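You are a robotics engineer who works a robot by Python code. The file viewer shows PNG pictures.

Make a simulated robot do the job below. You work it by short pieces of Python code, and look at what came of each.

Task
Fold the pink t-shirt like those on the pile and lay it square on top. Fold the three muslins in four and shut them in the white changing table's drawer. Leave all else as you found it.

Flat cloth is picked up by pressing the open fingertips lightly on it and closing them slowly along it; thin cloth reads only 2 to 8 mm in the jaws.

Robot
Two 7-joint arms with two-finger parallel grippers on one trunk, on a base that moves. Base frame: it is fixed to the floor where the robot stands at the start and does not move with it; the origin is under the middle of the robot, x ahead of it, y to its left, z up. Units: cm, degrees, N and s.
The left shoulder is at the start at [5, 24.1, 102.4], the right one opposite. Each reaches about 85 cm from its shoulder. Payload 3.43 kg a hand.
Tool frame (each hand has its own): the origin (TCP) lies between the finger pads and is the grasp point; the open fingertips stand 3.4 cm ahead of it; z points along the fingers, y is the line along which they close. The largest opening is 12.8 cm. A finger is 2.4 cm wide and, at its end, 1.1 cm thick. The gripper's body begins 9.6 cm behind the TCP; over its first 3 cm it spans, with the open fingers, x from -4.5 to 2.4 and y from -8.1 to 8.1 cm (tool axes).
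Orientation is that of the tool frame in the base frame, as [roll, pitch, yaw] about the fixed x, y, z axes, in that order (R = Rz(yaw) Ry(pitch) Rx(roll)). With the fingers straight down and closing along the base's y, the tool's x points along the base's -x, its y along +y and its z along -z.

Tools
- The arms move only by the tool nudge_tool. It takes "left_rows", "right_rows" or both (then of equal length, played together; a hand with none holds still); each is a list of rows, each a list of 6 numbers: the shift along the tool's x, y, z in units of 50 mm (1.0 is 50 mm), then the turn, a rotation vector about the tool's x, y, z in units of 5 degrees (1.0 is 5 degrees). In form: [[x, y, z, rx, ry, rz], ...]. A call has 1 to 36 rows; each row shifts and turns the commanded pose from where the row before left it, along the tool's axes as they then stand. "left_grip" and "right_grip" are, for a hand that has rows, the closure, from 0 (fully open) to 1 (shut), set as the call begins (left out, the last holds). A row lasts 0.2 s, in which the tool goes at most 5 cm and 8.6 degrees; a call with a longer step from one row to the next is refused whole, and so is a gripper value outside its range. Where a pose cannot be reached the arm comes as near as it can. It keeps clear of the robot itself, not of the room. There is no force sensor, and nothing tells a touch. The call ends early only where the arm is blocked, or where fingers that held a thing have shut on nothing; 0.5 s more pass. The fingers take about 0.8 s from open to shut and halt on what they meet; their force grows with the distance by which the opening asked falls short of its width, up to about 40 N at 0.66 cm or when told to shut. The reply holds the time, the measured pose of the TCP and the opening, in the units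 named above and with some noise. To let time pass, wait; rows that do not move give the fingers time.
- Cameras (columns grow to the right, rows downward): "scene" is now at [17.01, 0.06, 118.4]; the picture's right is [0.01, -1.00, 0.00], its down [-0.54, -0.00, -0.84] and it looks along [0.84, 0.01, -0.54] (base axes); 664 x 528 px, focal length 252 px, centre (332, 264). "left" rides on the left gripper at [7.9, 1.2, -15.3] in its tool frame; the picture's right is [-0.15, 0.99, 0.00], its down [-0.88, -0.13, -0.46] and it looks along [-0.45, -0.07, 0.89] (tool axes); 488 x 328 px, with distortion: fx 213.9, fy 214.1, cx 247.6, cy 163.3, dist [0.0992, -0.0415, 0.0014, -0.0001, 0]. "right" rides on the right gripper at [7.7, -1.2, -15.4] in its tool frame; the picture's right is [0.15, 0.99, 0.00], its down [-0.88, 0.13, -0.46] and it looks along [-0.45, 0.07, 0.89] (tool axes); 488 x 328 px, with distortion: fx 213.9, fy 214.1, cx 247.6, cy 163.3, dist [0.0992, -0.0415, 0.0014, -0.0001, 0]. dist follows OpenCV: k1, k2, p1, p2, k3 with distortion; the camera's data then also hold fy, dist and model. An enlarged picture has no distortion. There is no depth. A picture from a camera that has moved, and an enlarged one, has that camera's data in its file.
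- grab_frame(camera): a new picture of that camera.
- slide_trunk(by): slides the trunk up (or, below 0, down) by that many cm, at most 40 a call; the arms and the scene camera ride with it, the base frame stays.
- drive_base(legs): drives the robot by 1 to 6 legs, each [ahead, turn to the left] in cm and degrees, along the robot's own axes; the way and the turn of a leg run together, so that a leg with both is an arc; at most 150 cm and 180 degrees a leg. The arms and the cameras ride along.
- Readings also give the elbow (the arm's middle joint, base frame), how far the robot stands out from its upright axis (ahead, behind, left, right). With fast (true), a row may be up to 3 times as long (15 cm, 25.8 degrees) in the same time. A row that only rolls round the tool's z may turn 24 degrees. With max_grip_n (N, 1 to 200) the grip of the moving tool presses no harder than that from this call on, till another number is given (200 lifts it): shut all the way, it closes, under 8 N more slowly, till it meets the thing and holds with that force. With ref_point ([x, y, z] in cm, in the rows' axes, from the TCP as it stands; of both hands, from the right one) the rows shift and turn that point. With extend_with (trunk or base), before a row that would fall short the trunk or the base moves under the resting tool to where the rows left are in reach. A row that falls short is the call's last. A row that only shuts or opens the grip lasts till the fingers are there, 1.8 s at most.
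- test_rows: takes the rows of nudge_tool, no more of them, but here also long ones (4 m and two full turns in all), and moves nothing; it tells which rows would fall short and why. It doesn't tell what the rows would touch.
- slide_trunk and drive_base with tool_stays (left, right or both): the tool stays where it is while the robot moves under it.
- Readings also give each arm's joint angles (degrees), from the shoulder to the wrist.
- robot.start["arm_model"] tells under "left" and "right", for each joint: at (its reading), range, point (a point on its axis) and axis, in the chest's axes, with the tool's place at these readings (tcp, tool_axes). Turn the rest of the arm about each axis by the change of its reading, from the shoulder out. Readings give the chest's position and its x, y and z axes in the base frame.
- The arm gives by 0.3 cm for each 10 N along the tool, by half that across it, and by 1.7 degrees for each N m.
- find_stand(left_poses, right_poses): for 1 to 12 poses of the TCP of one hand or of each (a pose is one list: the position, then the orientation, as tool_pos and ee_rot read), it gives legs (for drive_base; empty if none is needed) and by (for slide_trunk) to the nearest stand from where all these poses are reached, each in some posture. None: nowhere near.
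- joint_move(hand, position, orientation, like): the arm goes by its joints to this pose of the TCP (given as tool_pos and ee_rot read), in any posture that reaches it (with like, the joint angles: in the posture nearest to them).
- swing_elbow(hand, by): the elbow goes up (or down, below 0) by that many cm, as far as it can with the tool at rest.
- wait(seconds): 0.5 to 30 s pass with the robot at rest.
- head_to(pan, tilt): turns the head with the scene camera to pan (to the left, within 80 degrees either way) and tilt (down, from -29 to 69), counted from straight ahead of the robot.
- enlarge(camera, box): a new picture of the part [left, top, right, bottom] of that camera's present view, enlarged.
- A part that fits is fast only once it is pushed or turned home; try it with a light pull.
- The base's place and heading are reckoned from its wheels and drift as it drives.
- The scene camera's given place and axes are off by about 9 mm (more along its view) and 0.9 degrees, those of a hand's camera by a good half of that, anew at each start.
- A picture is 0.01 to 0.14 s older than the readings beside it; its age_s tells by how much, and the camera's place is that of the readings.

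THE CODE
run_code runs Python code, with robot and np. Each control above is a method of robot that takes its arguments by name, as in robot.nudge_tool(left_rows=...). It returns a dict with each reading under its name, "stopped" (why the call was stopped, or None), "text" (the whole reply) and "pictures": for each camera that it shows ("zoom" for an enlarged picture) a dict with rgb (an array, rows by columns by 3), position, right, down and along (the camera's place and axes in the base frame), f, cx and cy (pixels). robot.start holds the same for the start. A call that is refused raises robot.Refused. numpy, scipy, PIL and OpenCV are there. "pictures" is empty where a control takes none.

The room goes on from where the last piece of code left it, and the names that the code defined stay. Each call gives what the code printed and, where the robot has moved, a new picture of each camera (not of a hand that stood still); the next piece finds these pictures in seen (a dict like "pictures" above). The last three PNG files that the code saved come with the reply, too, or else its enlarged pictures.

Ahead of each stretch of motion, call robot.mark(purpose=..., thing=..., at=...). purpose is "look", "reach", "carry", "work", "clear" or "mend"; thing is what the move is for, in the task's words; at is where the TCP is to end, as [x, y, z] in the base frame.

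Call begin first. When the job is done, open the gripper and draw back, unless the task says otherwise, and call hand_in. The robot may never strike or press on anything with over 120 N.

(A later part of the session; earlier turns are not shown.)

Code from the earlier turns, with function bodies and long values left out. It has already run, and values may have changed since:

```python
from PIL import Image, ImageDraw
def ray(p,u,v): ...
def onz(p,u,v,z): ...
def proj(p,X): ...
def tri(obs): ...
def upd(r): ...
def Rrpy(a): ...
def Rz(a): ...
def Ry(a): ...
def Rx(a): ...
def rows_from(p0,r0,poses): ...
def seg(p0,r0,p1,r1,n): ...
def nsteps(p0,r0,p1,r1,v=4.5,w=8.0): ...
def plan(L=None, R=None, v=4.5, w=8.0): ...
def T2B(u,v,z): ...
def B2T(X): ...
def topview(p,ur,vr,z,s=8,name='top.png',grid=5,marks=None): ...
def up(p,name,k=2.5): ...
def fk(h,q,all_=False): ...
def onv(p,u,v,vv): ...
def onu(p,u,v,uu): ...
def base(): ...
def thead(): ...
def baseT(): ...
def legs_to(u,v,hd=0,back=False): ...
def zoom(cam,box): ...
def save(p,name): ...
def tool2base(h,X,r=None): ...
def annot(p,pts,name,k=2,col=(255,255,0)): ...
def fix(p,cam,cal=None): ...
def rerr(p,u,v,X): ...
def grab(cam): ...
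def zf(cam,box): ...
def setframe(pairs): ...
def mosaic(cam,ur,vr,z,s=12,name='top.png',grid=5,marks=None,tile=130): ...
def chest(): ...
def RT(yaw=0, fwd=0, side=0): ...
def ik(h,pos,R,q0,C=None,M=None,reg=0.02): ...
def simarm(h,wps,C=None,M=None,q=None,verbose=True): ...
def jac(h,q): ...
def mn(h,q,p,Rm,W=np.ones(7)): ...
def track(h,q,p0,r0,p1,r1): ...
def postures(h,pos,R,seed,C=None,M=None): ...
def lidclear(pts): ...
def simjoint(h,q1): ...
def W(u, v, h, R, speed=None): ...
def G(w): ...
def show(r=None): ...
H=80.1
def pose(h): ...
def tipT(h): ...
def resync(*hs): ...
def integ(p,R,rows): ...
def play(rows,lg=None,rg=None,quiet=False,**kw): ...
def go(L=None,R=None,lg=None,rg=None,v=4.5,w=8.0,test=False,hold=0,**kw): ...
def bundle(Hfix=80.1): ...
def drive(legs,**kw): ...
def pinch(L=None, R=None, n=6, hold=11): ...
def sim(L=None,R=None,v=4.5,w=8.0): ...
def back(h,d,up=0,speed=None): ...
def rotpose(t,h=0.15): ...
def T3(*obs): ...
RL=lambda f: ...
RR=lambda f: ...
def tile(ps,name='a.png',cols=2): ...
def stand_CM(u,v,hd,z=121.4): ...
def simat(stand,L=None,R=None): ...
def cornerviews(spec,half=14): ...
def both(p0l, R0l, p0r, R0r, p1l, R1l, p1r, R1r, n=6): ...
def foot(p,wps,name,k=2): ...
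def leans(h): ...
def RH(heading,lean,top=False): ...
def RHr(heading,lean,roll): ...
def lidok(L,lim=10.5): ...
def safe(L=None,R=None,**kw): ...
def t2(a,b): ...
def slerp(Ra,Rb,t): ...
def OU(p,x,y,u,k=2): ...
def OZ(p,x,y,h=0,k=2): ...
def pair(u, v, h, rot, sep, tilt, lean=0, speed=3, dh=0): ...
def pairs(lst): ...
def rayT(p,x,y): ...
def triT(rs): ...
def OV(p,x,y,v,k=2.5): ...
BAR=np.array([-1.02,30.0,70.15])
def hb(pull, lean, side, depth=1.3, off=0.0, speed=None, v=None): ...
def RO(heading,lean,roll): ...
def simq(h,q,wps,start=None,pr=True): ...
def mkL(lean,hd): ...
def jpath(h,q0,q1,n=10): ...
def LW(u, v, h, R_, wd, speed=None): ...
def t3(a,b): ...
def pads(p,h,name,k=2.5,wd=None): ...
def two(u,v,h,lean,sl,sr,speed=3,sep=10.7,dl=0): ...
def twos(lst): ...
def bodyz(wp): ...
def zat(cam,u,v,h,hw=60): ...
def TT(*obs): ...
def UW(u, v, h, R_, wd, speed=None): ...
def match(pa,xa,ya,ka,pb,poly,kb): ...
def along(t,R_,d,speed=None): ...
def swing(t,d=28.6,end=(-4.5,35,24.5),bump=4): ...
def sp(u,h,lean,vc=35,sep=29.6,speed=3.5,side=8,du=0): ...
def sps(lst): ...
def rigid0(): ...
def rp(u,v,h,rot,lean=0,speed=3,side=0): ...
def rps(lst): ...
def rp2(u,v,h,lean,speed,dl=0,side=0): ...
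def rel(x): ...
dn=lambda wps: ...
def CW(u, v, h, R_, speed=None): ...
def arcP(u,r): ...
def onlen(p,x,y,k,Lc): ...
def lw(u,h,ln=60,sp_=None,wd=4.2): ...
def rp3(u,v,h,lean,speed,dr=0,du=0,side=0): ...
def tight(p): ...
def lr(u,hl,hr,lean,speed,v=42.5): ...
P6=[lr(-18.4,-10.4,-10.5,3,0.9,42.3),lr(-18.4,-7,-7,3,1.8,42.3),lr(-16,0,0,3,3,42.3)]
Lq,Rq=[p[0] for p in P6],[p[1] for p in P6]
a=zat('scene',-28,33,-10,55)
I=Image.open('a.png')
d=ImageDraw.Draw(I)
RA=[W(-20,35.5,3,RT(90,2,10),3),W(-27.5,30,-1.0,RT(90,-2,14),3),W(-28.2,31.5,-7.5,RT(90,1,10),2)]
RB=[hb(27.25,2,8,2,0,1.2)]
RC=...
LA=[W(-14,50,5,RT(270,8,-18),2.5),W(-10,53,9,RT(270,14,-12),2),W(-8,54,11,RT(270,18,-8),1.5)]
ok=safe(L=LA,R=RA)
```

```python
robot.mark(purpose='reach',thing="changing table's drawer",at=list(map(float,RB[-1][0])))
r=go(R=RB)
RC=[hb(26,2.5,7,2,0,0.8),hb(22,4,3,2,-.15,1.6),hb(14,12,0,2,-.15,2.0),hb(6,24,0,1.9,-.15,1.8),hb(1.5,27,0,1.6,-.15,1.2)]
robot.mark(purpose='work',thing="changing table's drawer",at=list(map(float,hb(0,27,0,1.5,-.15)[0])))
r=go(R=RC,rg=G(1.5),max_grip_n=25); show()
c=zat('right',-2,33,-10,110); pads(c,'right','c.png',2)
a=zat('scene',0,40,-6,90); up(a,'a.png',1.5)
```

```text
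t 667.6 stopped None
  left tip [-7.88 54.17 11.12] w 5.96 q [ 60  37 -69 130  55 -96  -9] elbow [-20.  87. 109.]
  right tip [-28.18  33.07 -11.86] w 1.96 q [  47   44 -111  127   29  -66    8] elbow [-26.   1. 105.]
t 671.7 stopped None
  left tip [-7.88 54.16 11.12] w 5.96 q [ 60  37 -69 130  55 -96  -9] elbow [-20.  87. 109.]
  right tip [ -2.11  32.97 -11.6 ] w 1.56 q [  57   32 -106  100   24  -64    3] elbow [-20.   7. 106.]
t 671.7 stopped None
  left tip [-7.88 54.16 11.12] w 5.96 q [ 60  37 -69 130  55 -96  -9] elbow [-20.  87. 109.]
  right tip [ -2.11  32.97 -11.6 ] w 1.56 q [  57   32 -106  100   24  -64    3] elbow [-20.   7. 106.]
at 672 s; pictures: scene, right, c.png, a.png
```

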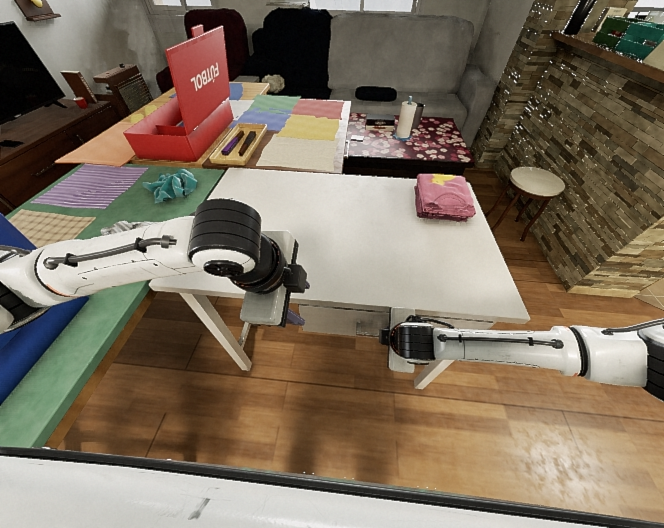

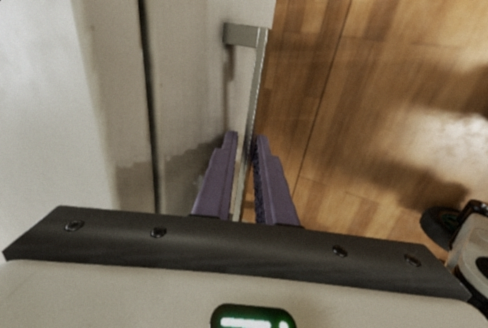

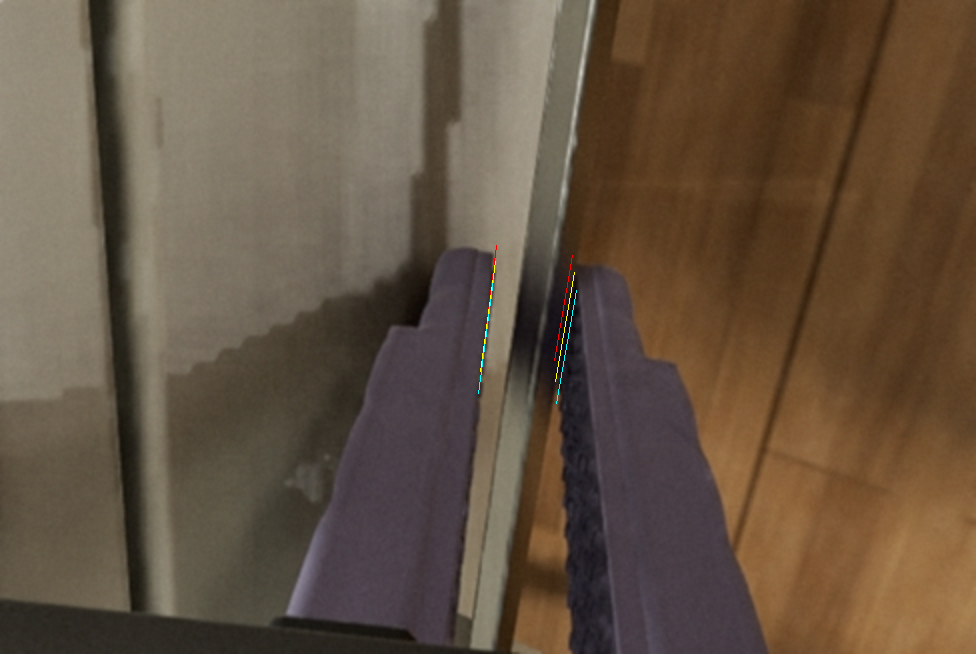

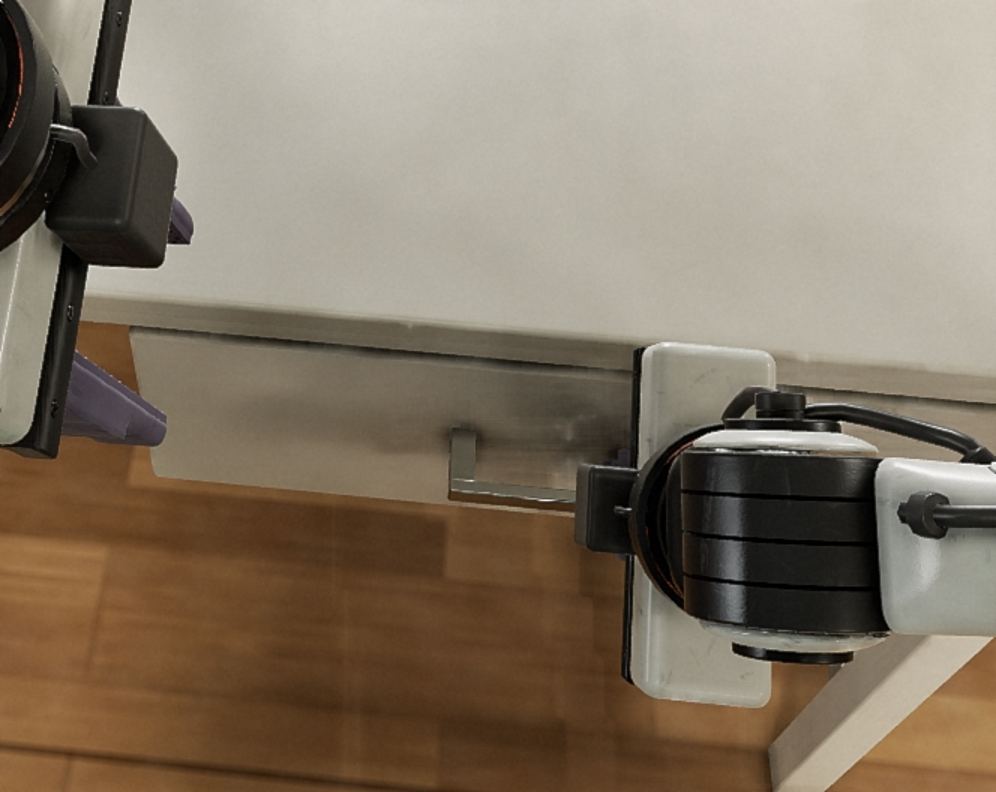

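```python
robot.mark(purpose='work',thing="changing table's drawer",at=list(map(float,hb(-1.0,27,0,1.5,-.15)[0])))
r=go(R=[hb(0,27,0,1.5,-.15,0.8),hb(-1.0,27,0,1.5,-.15,0.5)]); show()
print('cmd tip',B2T(pose('right')[0]+pose('right')[1].apply([0,0,3.4]))-[0,0,H])
c=zf('right',[120,0,380,175]); a=zat('scene',0,42,-8,45)
for p,n,k in ((c,'c.png',2),(a,'a.png',1.5)):
    up(p,n,k); I=Image.open(n); d=ImageDraw.Draw(I)
    for pull,cx in ((0,(255,0,0)),(1,(0,0,255))):
        q=proj(p,[T2B(-0.88-pull,v,70.15) for v in (24.1,33,42)])*k; d.line([tuple(x) for x in q],fill=cx,width=1)
    I.save(n)
```

```text
t 672.9 stopped None
  left tip [-7.91 54.15 11.14] w 5.96 q [ 60  37 -69 130  55 -96  -9] elbow [-20.  87. 109.]
  right tip [  0.14  32.94 -11.49] w 1.6 q [  58   30 -104   96   28  -62    0] elbow [-19.   7. 106.]
t 672.9 stopped None
  left tip [-7.91 54.15 11.14] w 5.96 q [ 60  37 -69 130  55 -96  -9] elbow [-20.  87. 109.]
  right tip [  0.14  32.94 -11.49] w 1.6 q [  58   30 -104   96   28  -62    0] elbow [-19.   7. 106.]
cmd tip [  0.93  33.   -11.22]
at 673 s; pictures: scene, right, c.png, a.png
```

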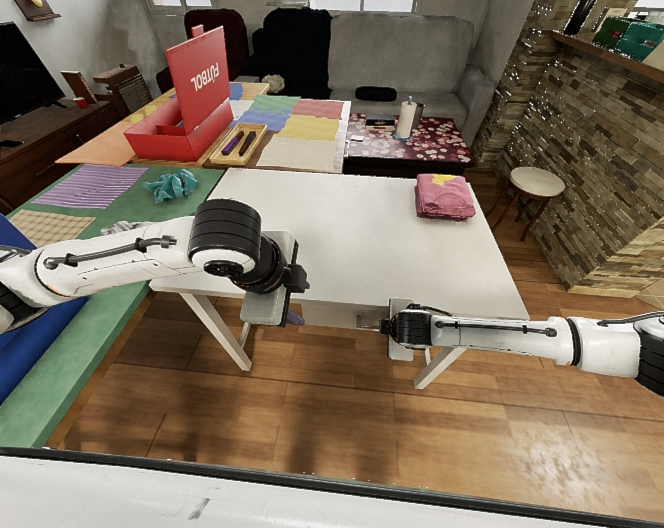

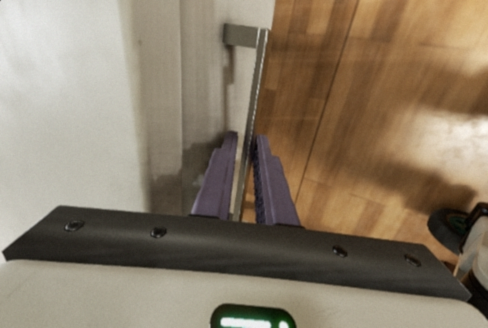

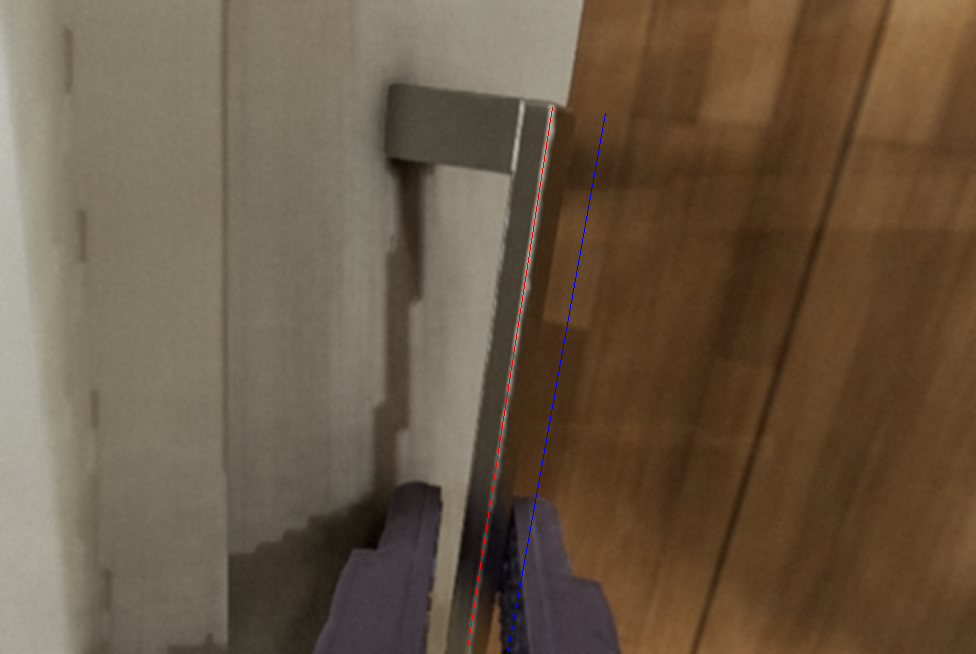

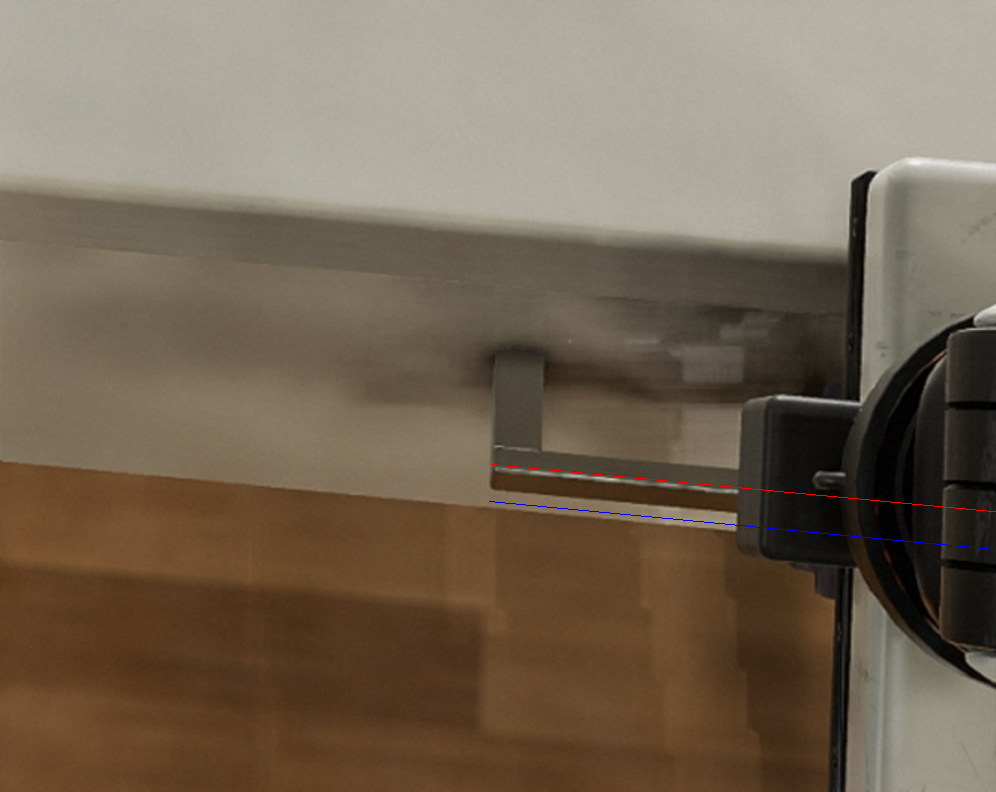

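```python
RD=[hb(0,27,0,1.4,0,1.0),hb(0,27,0,-2.5,0,1.4)]
RE=[W(-7,30,-1,RT(90,24,3),3),W(-9,26,10,RT(90,18,8),3)]
LE=[W(-8.5,54,11.5,RT(270,18,-8),1)]
print(safe(R=RD+RE))
robot.mark(purpose='clear',thing="changing table's drawer",at=list(map(float,RE[-1][0])))
r=go(R=RD)
rows=plan(None,RE,4.5,8.0); rows['left']=[[0.]*6]*len(rows['right'])
r=play(rows,0,0,max_grip_n=200); show()
a=zat('scene',0,33,-8,80); up(a,'a.png',1.5); I=Image.open('a.png'); d=ImageDraw.Draw(I)
q=proj(a,[T2B(-0.88,v,70.15) for v in (24.1,42)])*1.5; d.line([tuple(x) for x in q],fill=(255,0,0),width=1); I.save('a.png')
b=zat('scene',42,15,4,45); up(b,'b.png',1.5)
```

```text
13 rows: every row is in reach
True
t 674.4 stopped None
  left tip [-7.89 54.18 11.1 ] w 5.96 q [ 60  37 -69 130  55 -95  -9] elbow [-20.  87. 109.]
  right tip [-2.09 32.99 -7.64] w 1.44 q [  60   34 -103  107   27  -69    2] elbow [-20.   6. 108.]
t 676.6 stopped None
  left tip [-7.9  54.22 11.07] w 12.8 q [ 60  38 -69 130  55 -95  -9] elbow [-20.  87. 109.]
  right tip [-9.06 26.05 10.15] w 12.8 q [ 79  64 -92 137  63 -73 -15] elbow [-28.  -6. 118.]
t 676.6 stopped None
  left tip [-7.9  54.22 11.07] w 12.8 q [ 60  38 -69 130  55 -95  -9] elbow [-20.  87. 109.]
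  right tip [-9.06 26.05 10.15] w 12.8 q [ 79  64 -92 137  63 -73 -15] elbow [-28.  -6. 118.]
at 677 s; pictures: scene, right, left, a.png, b.png
```

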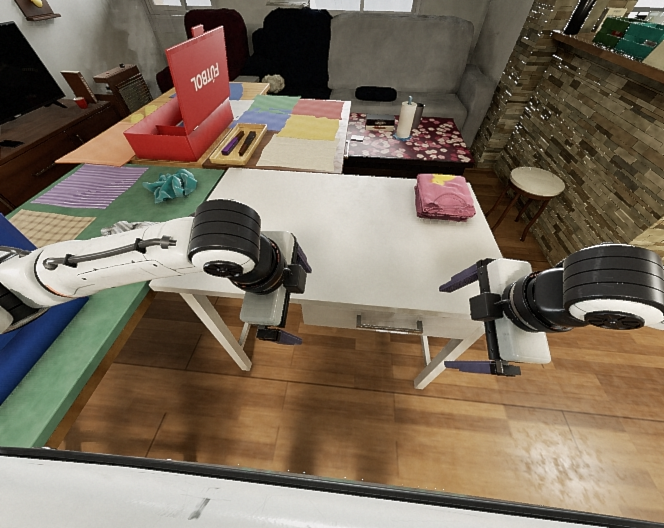

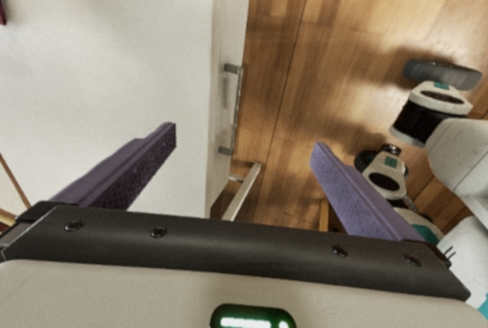

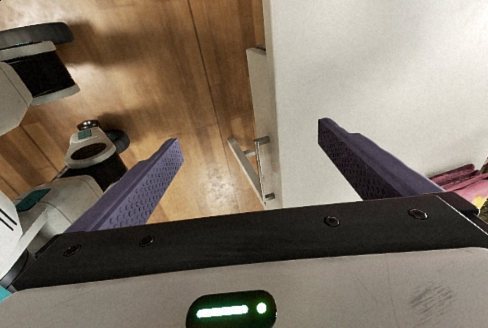

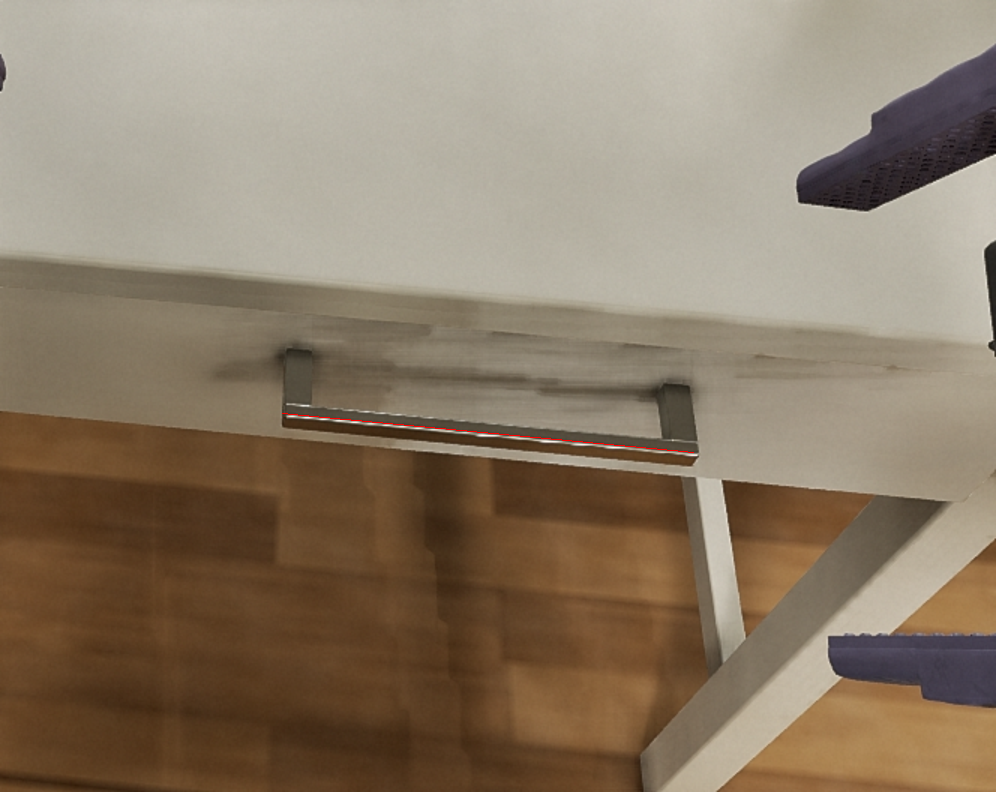

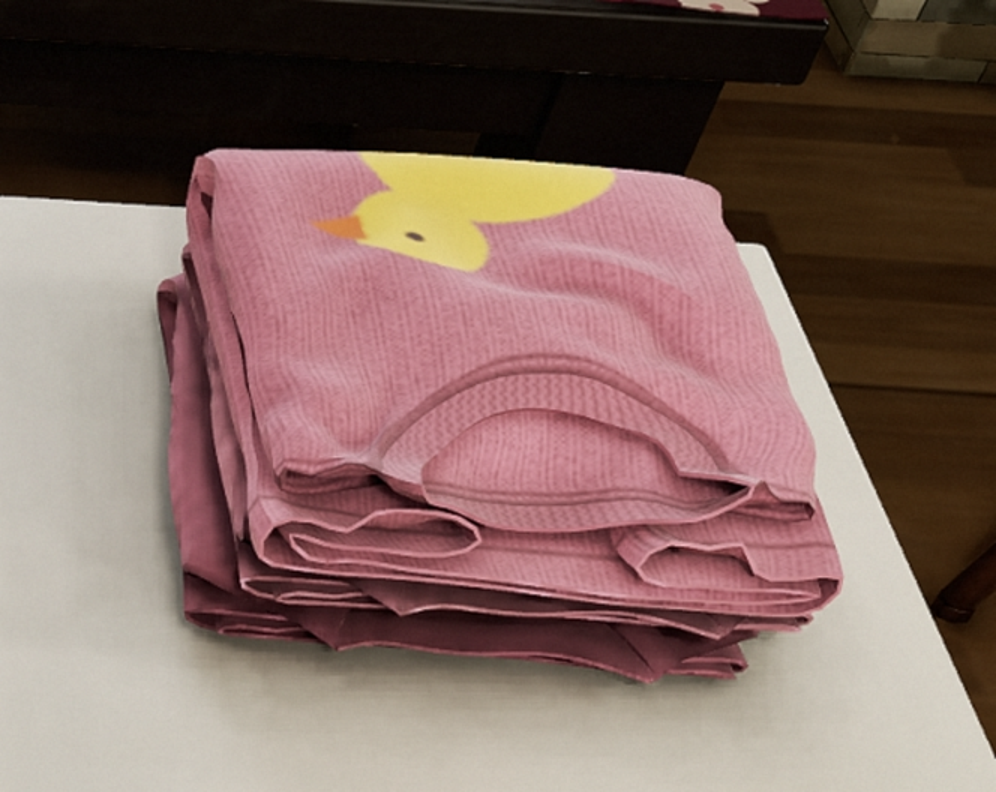

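Request:
hand_in()

```text
Handed in.
```

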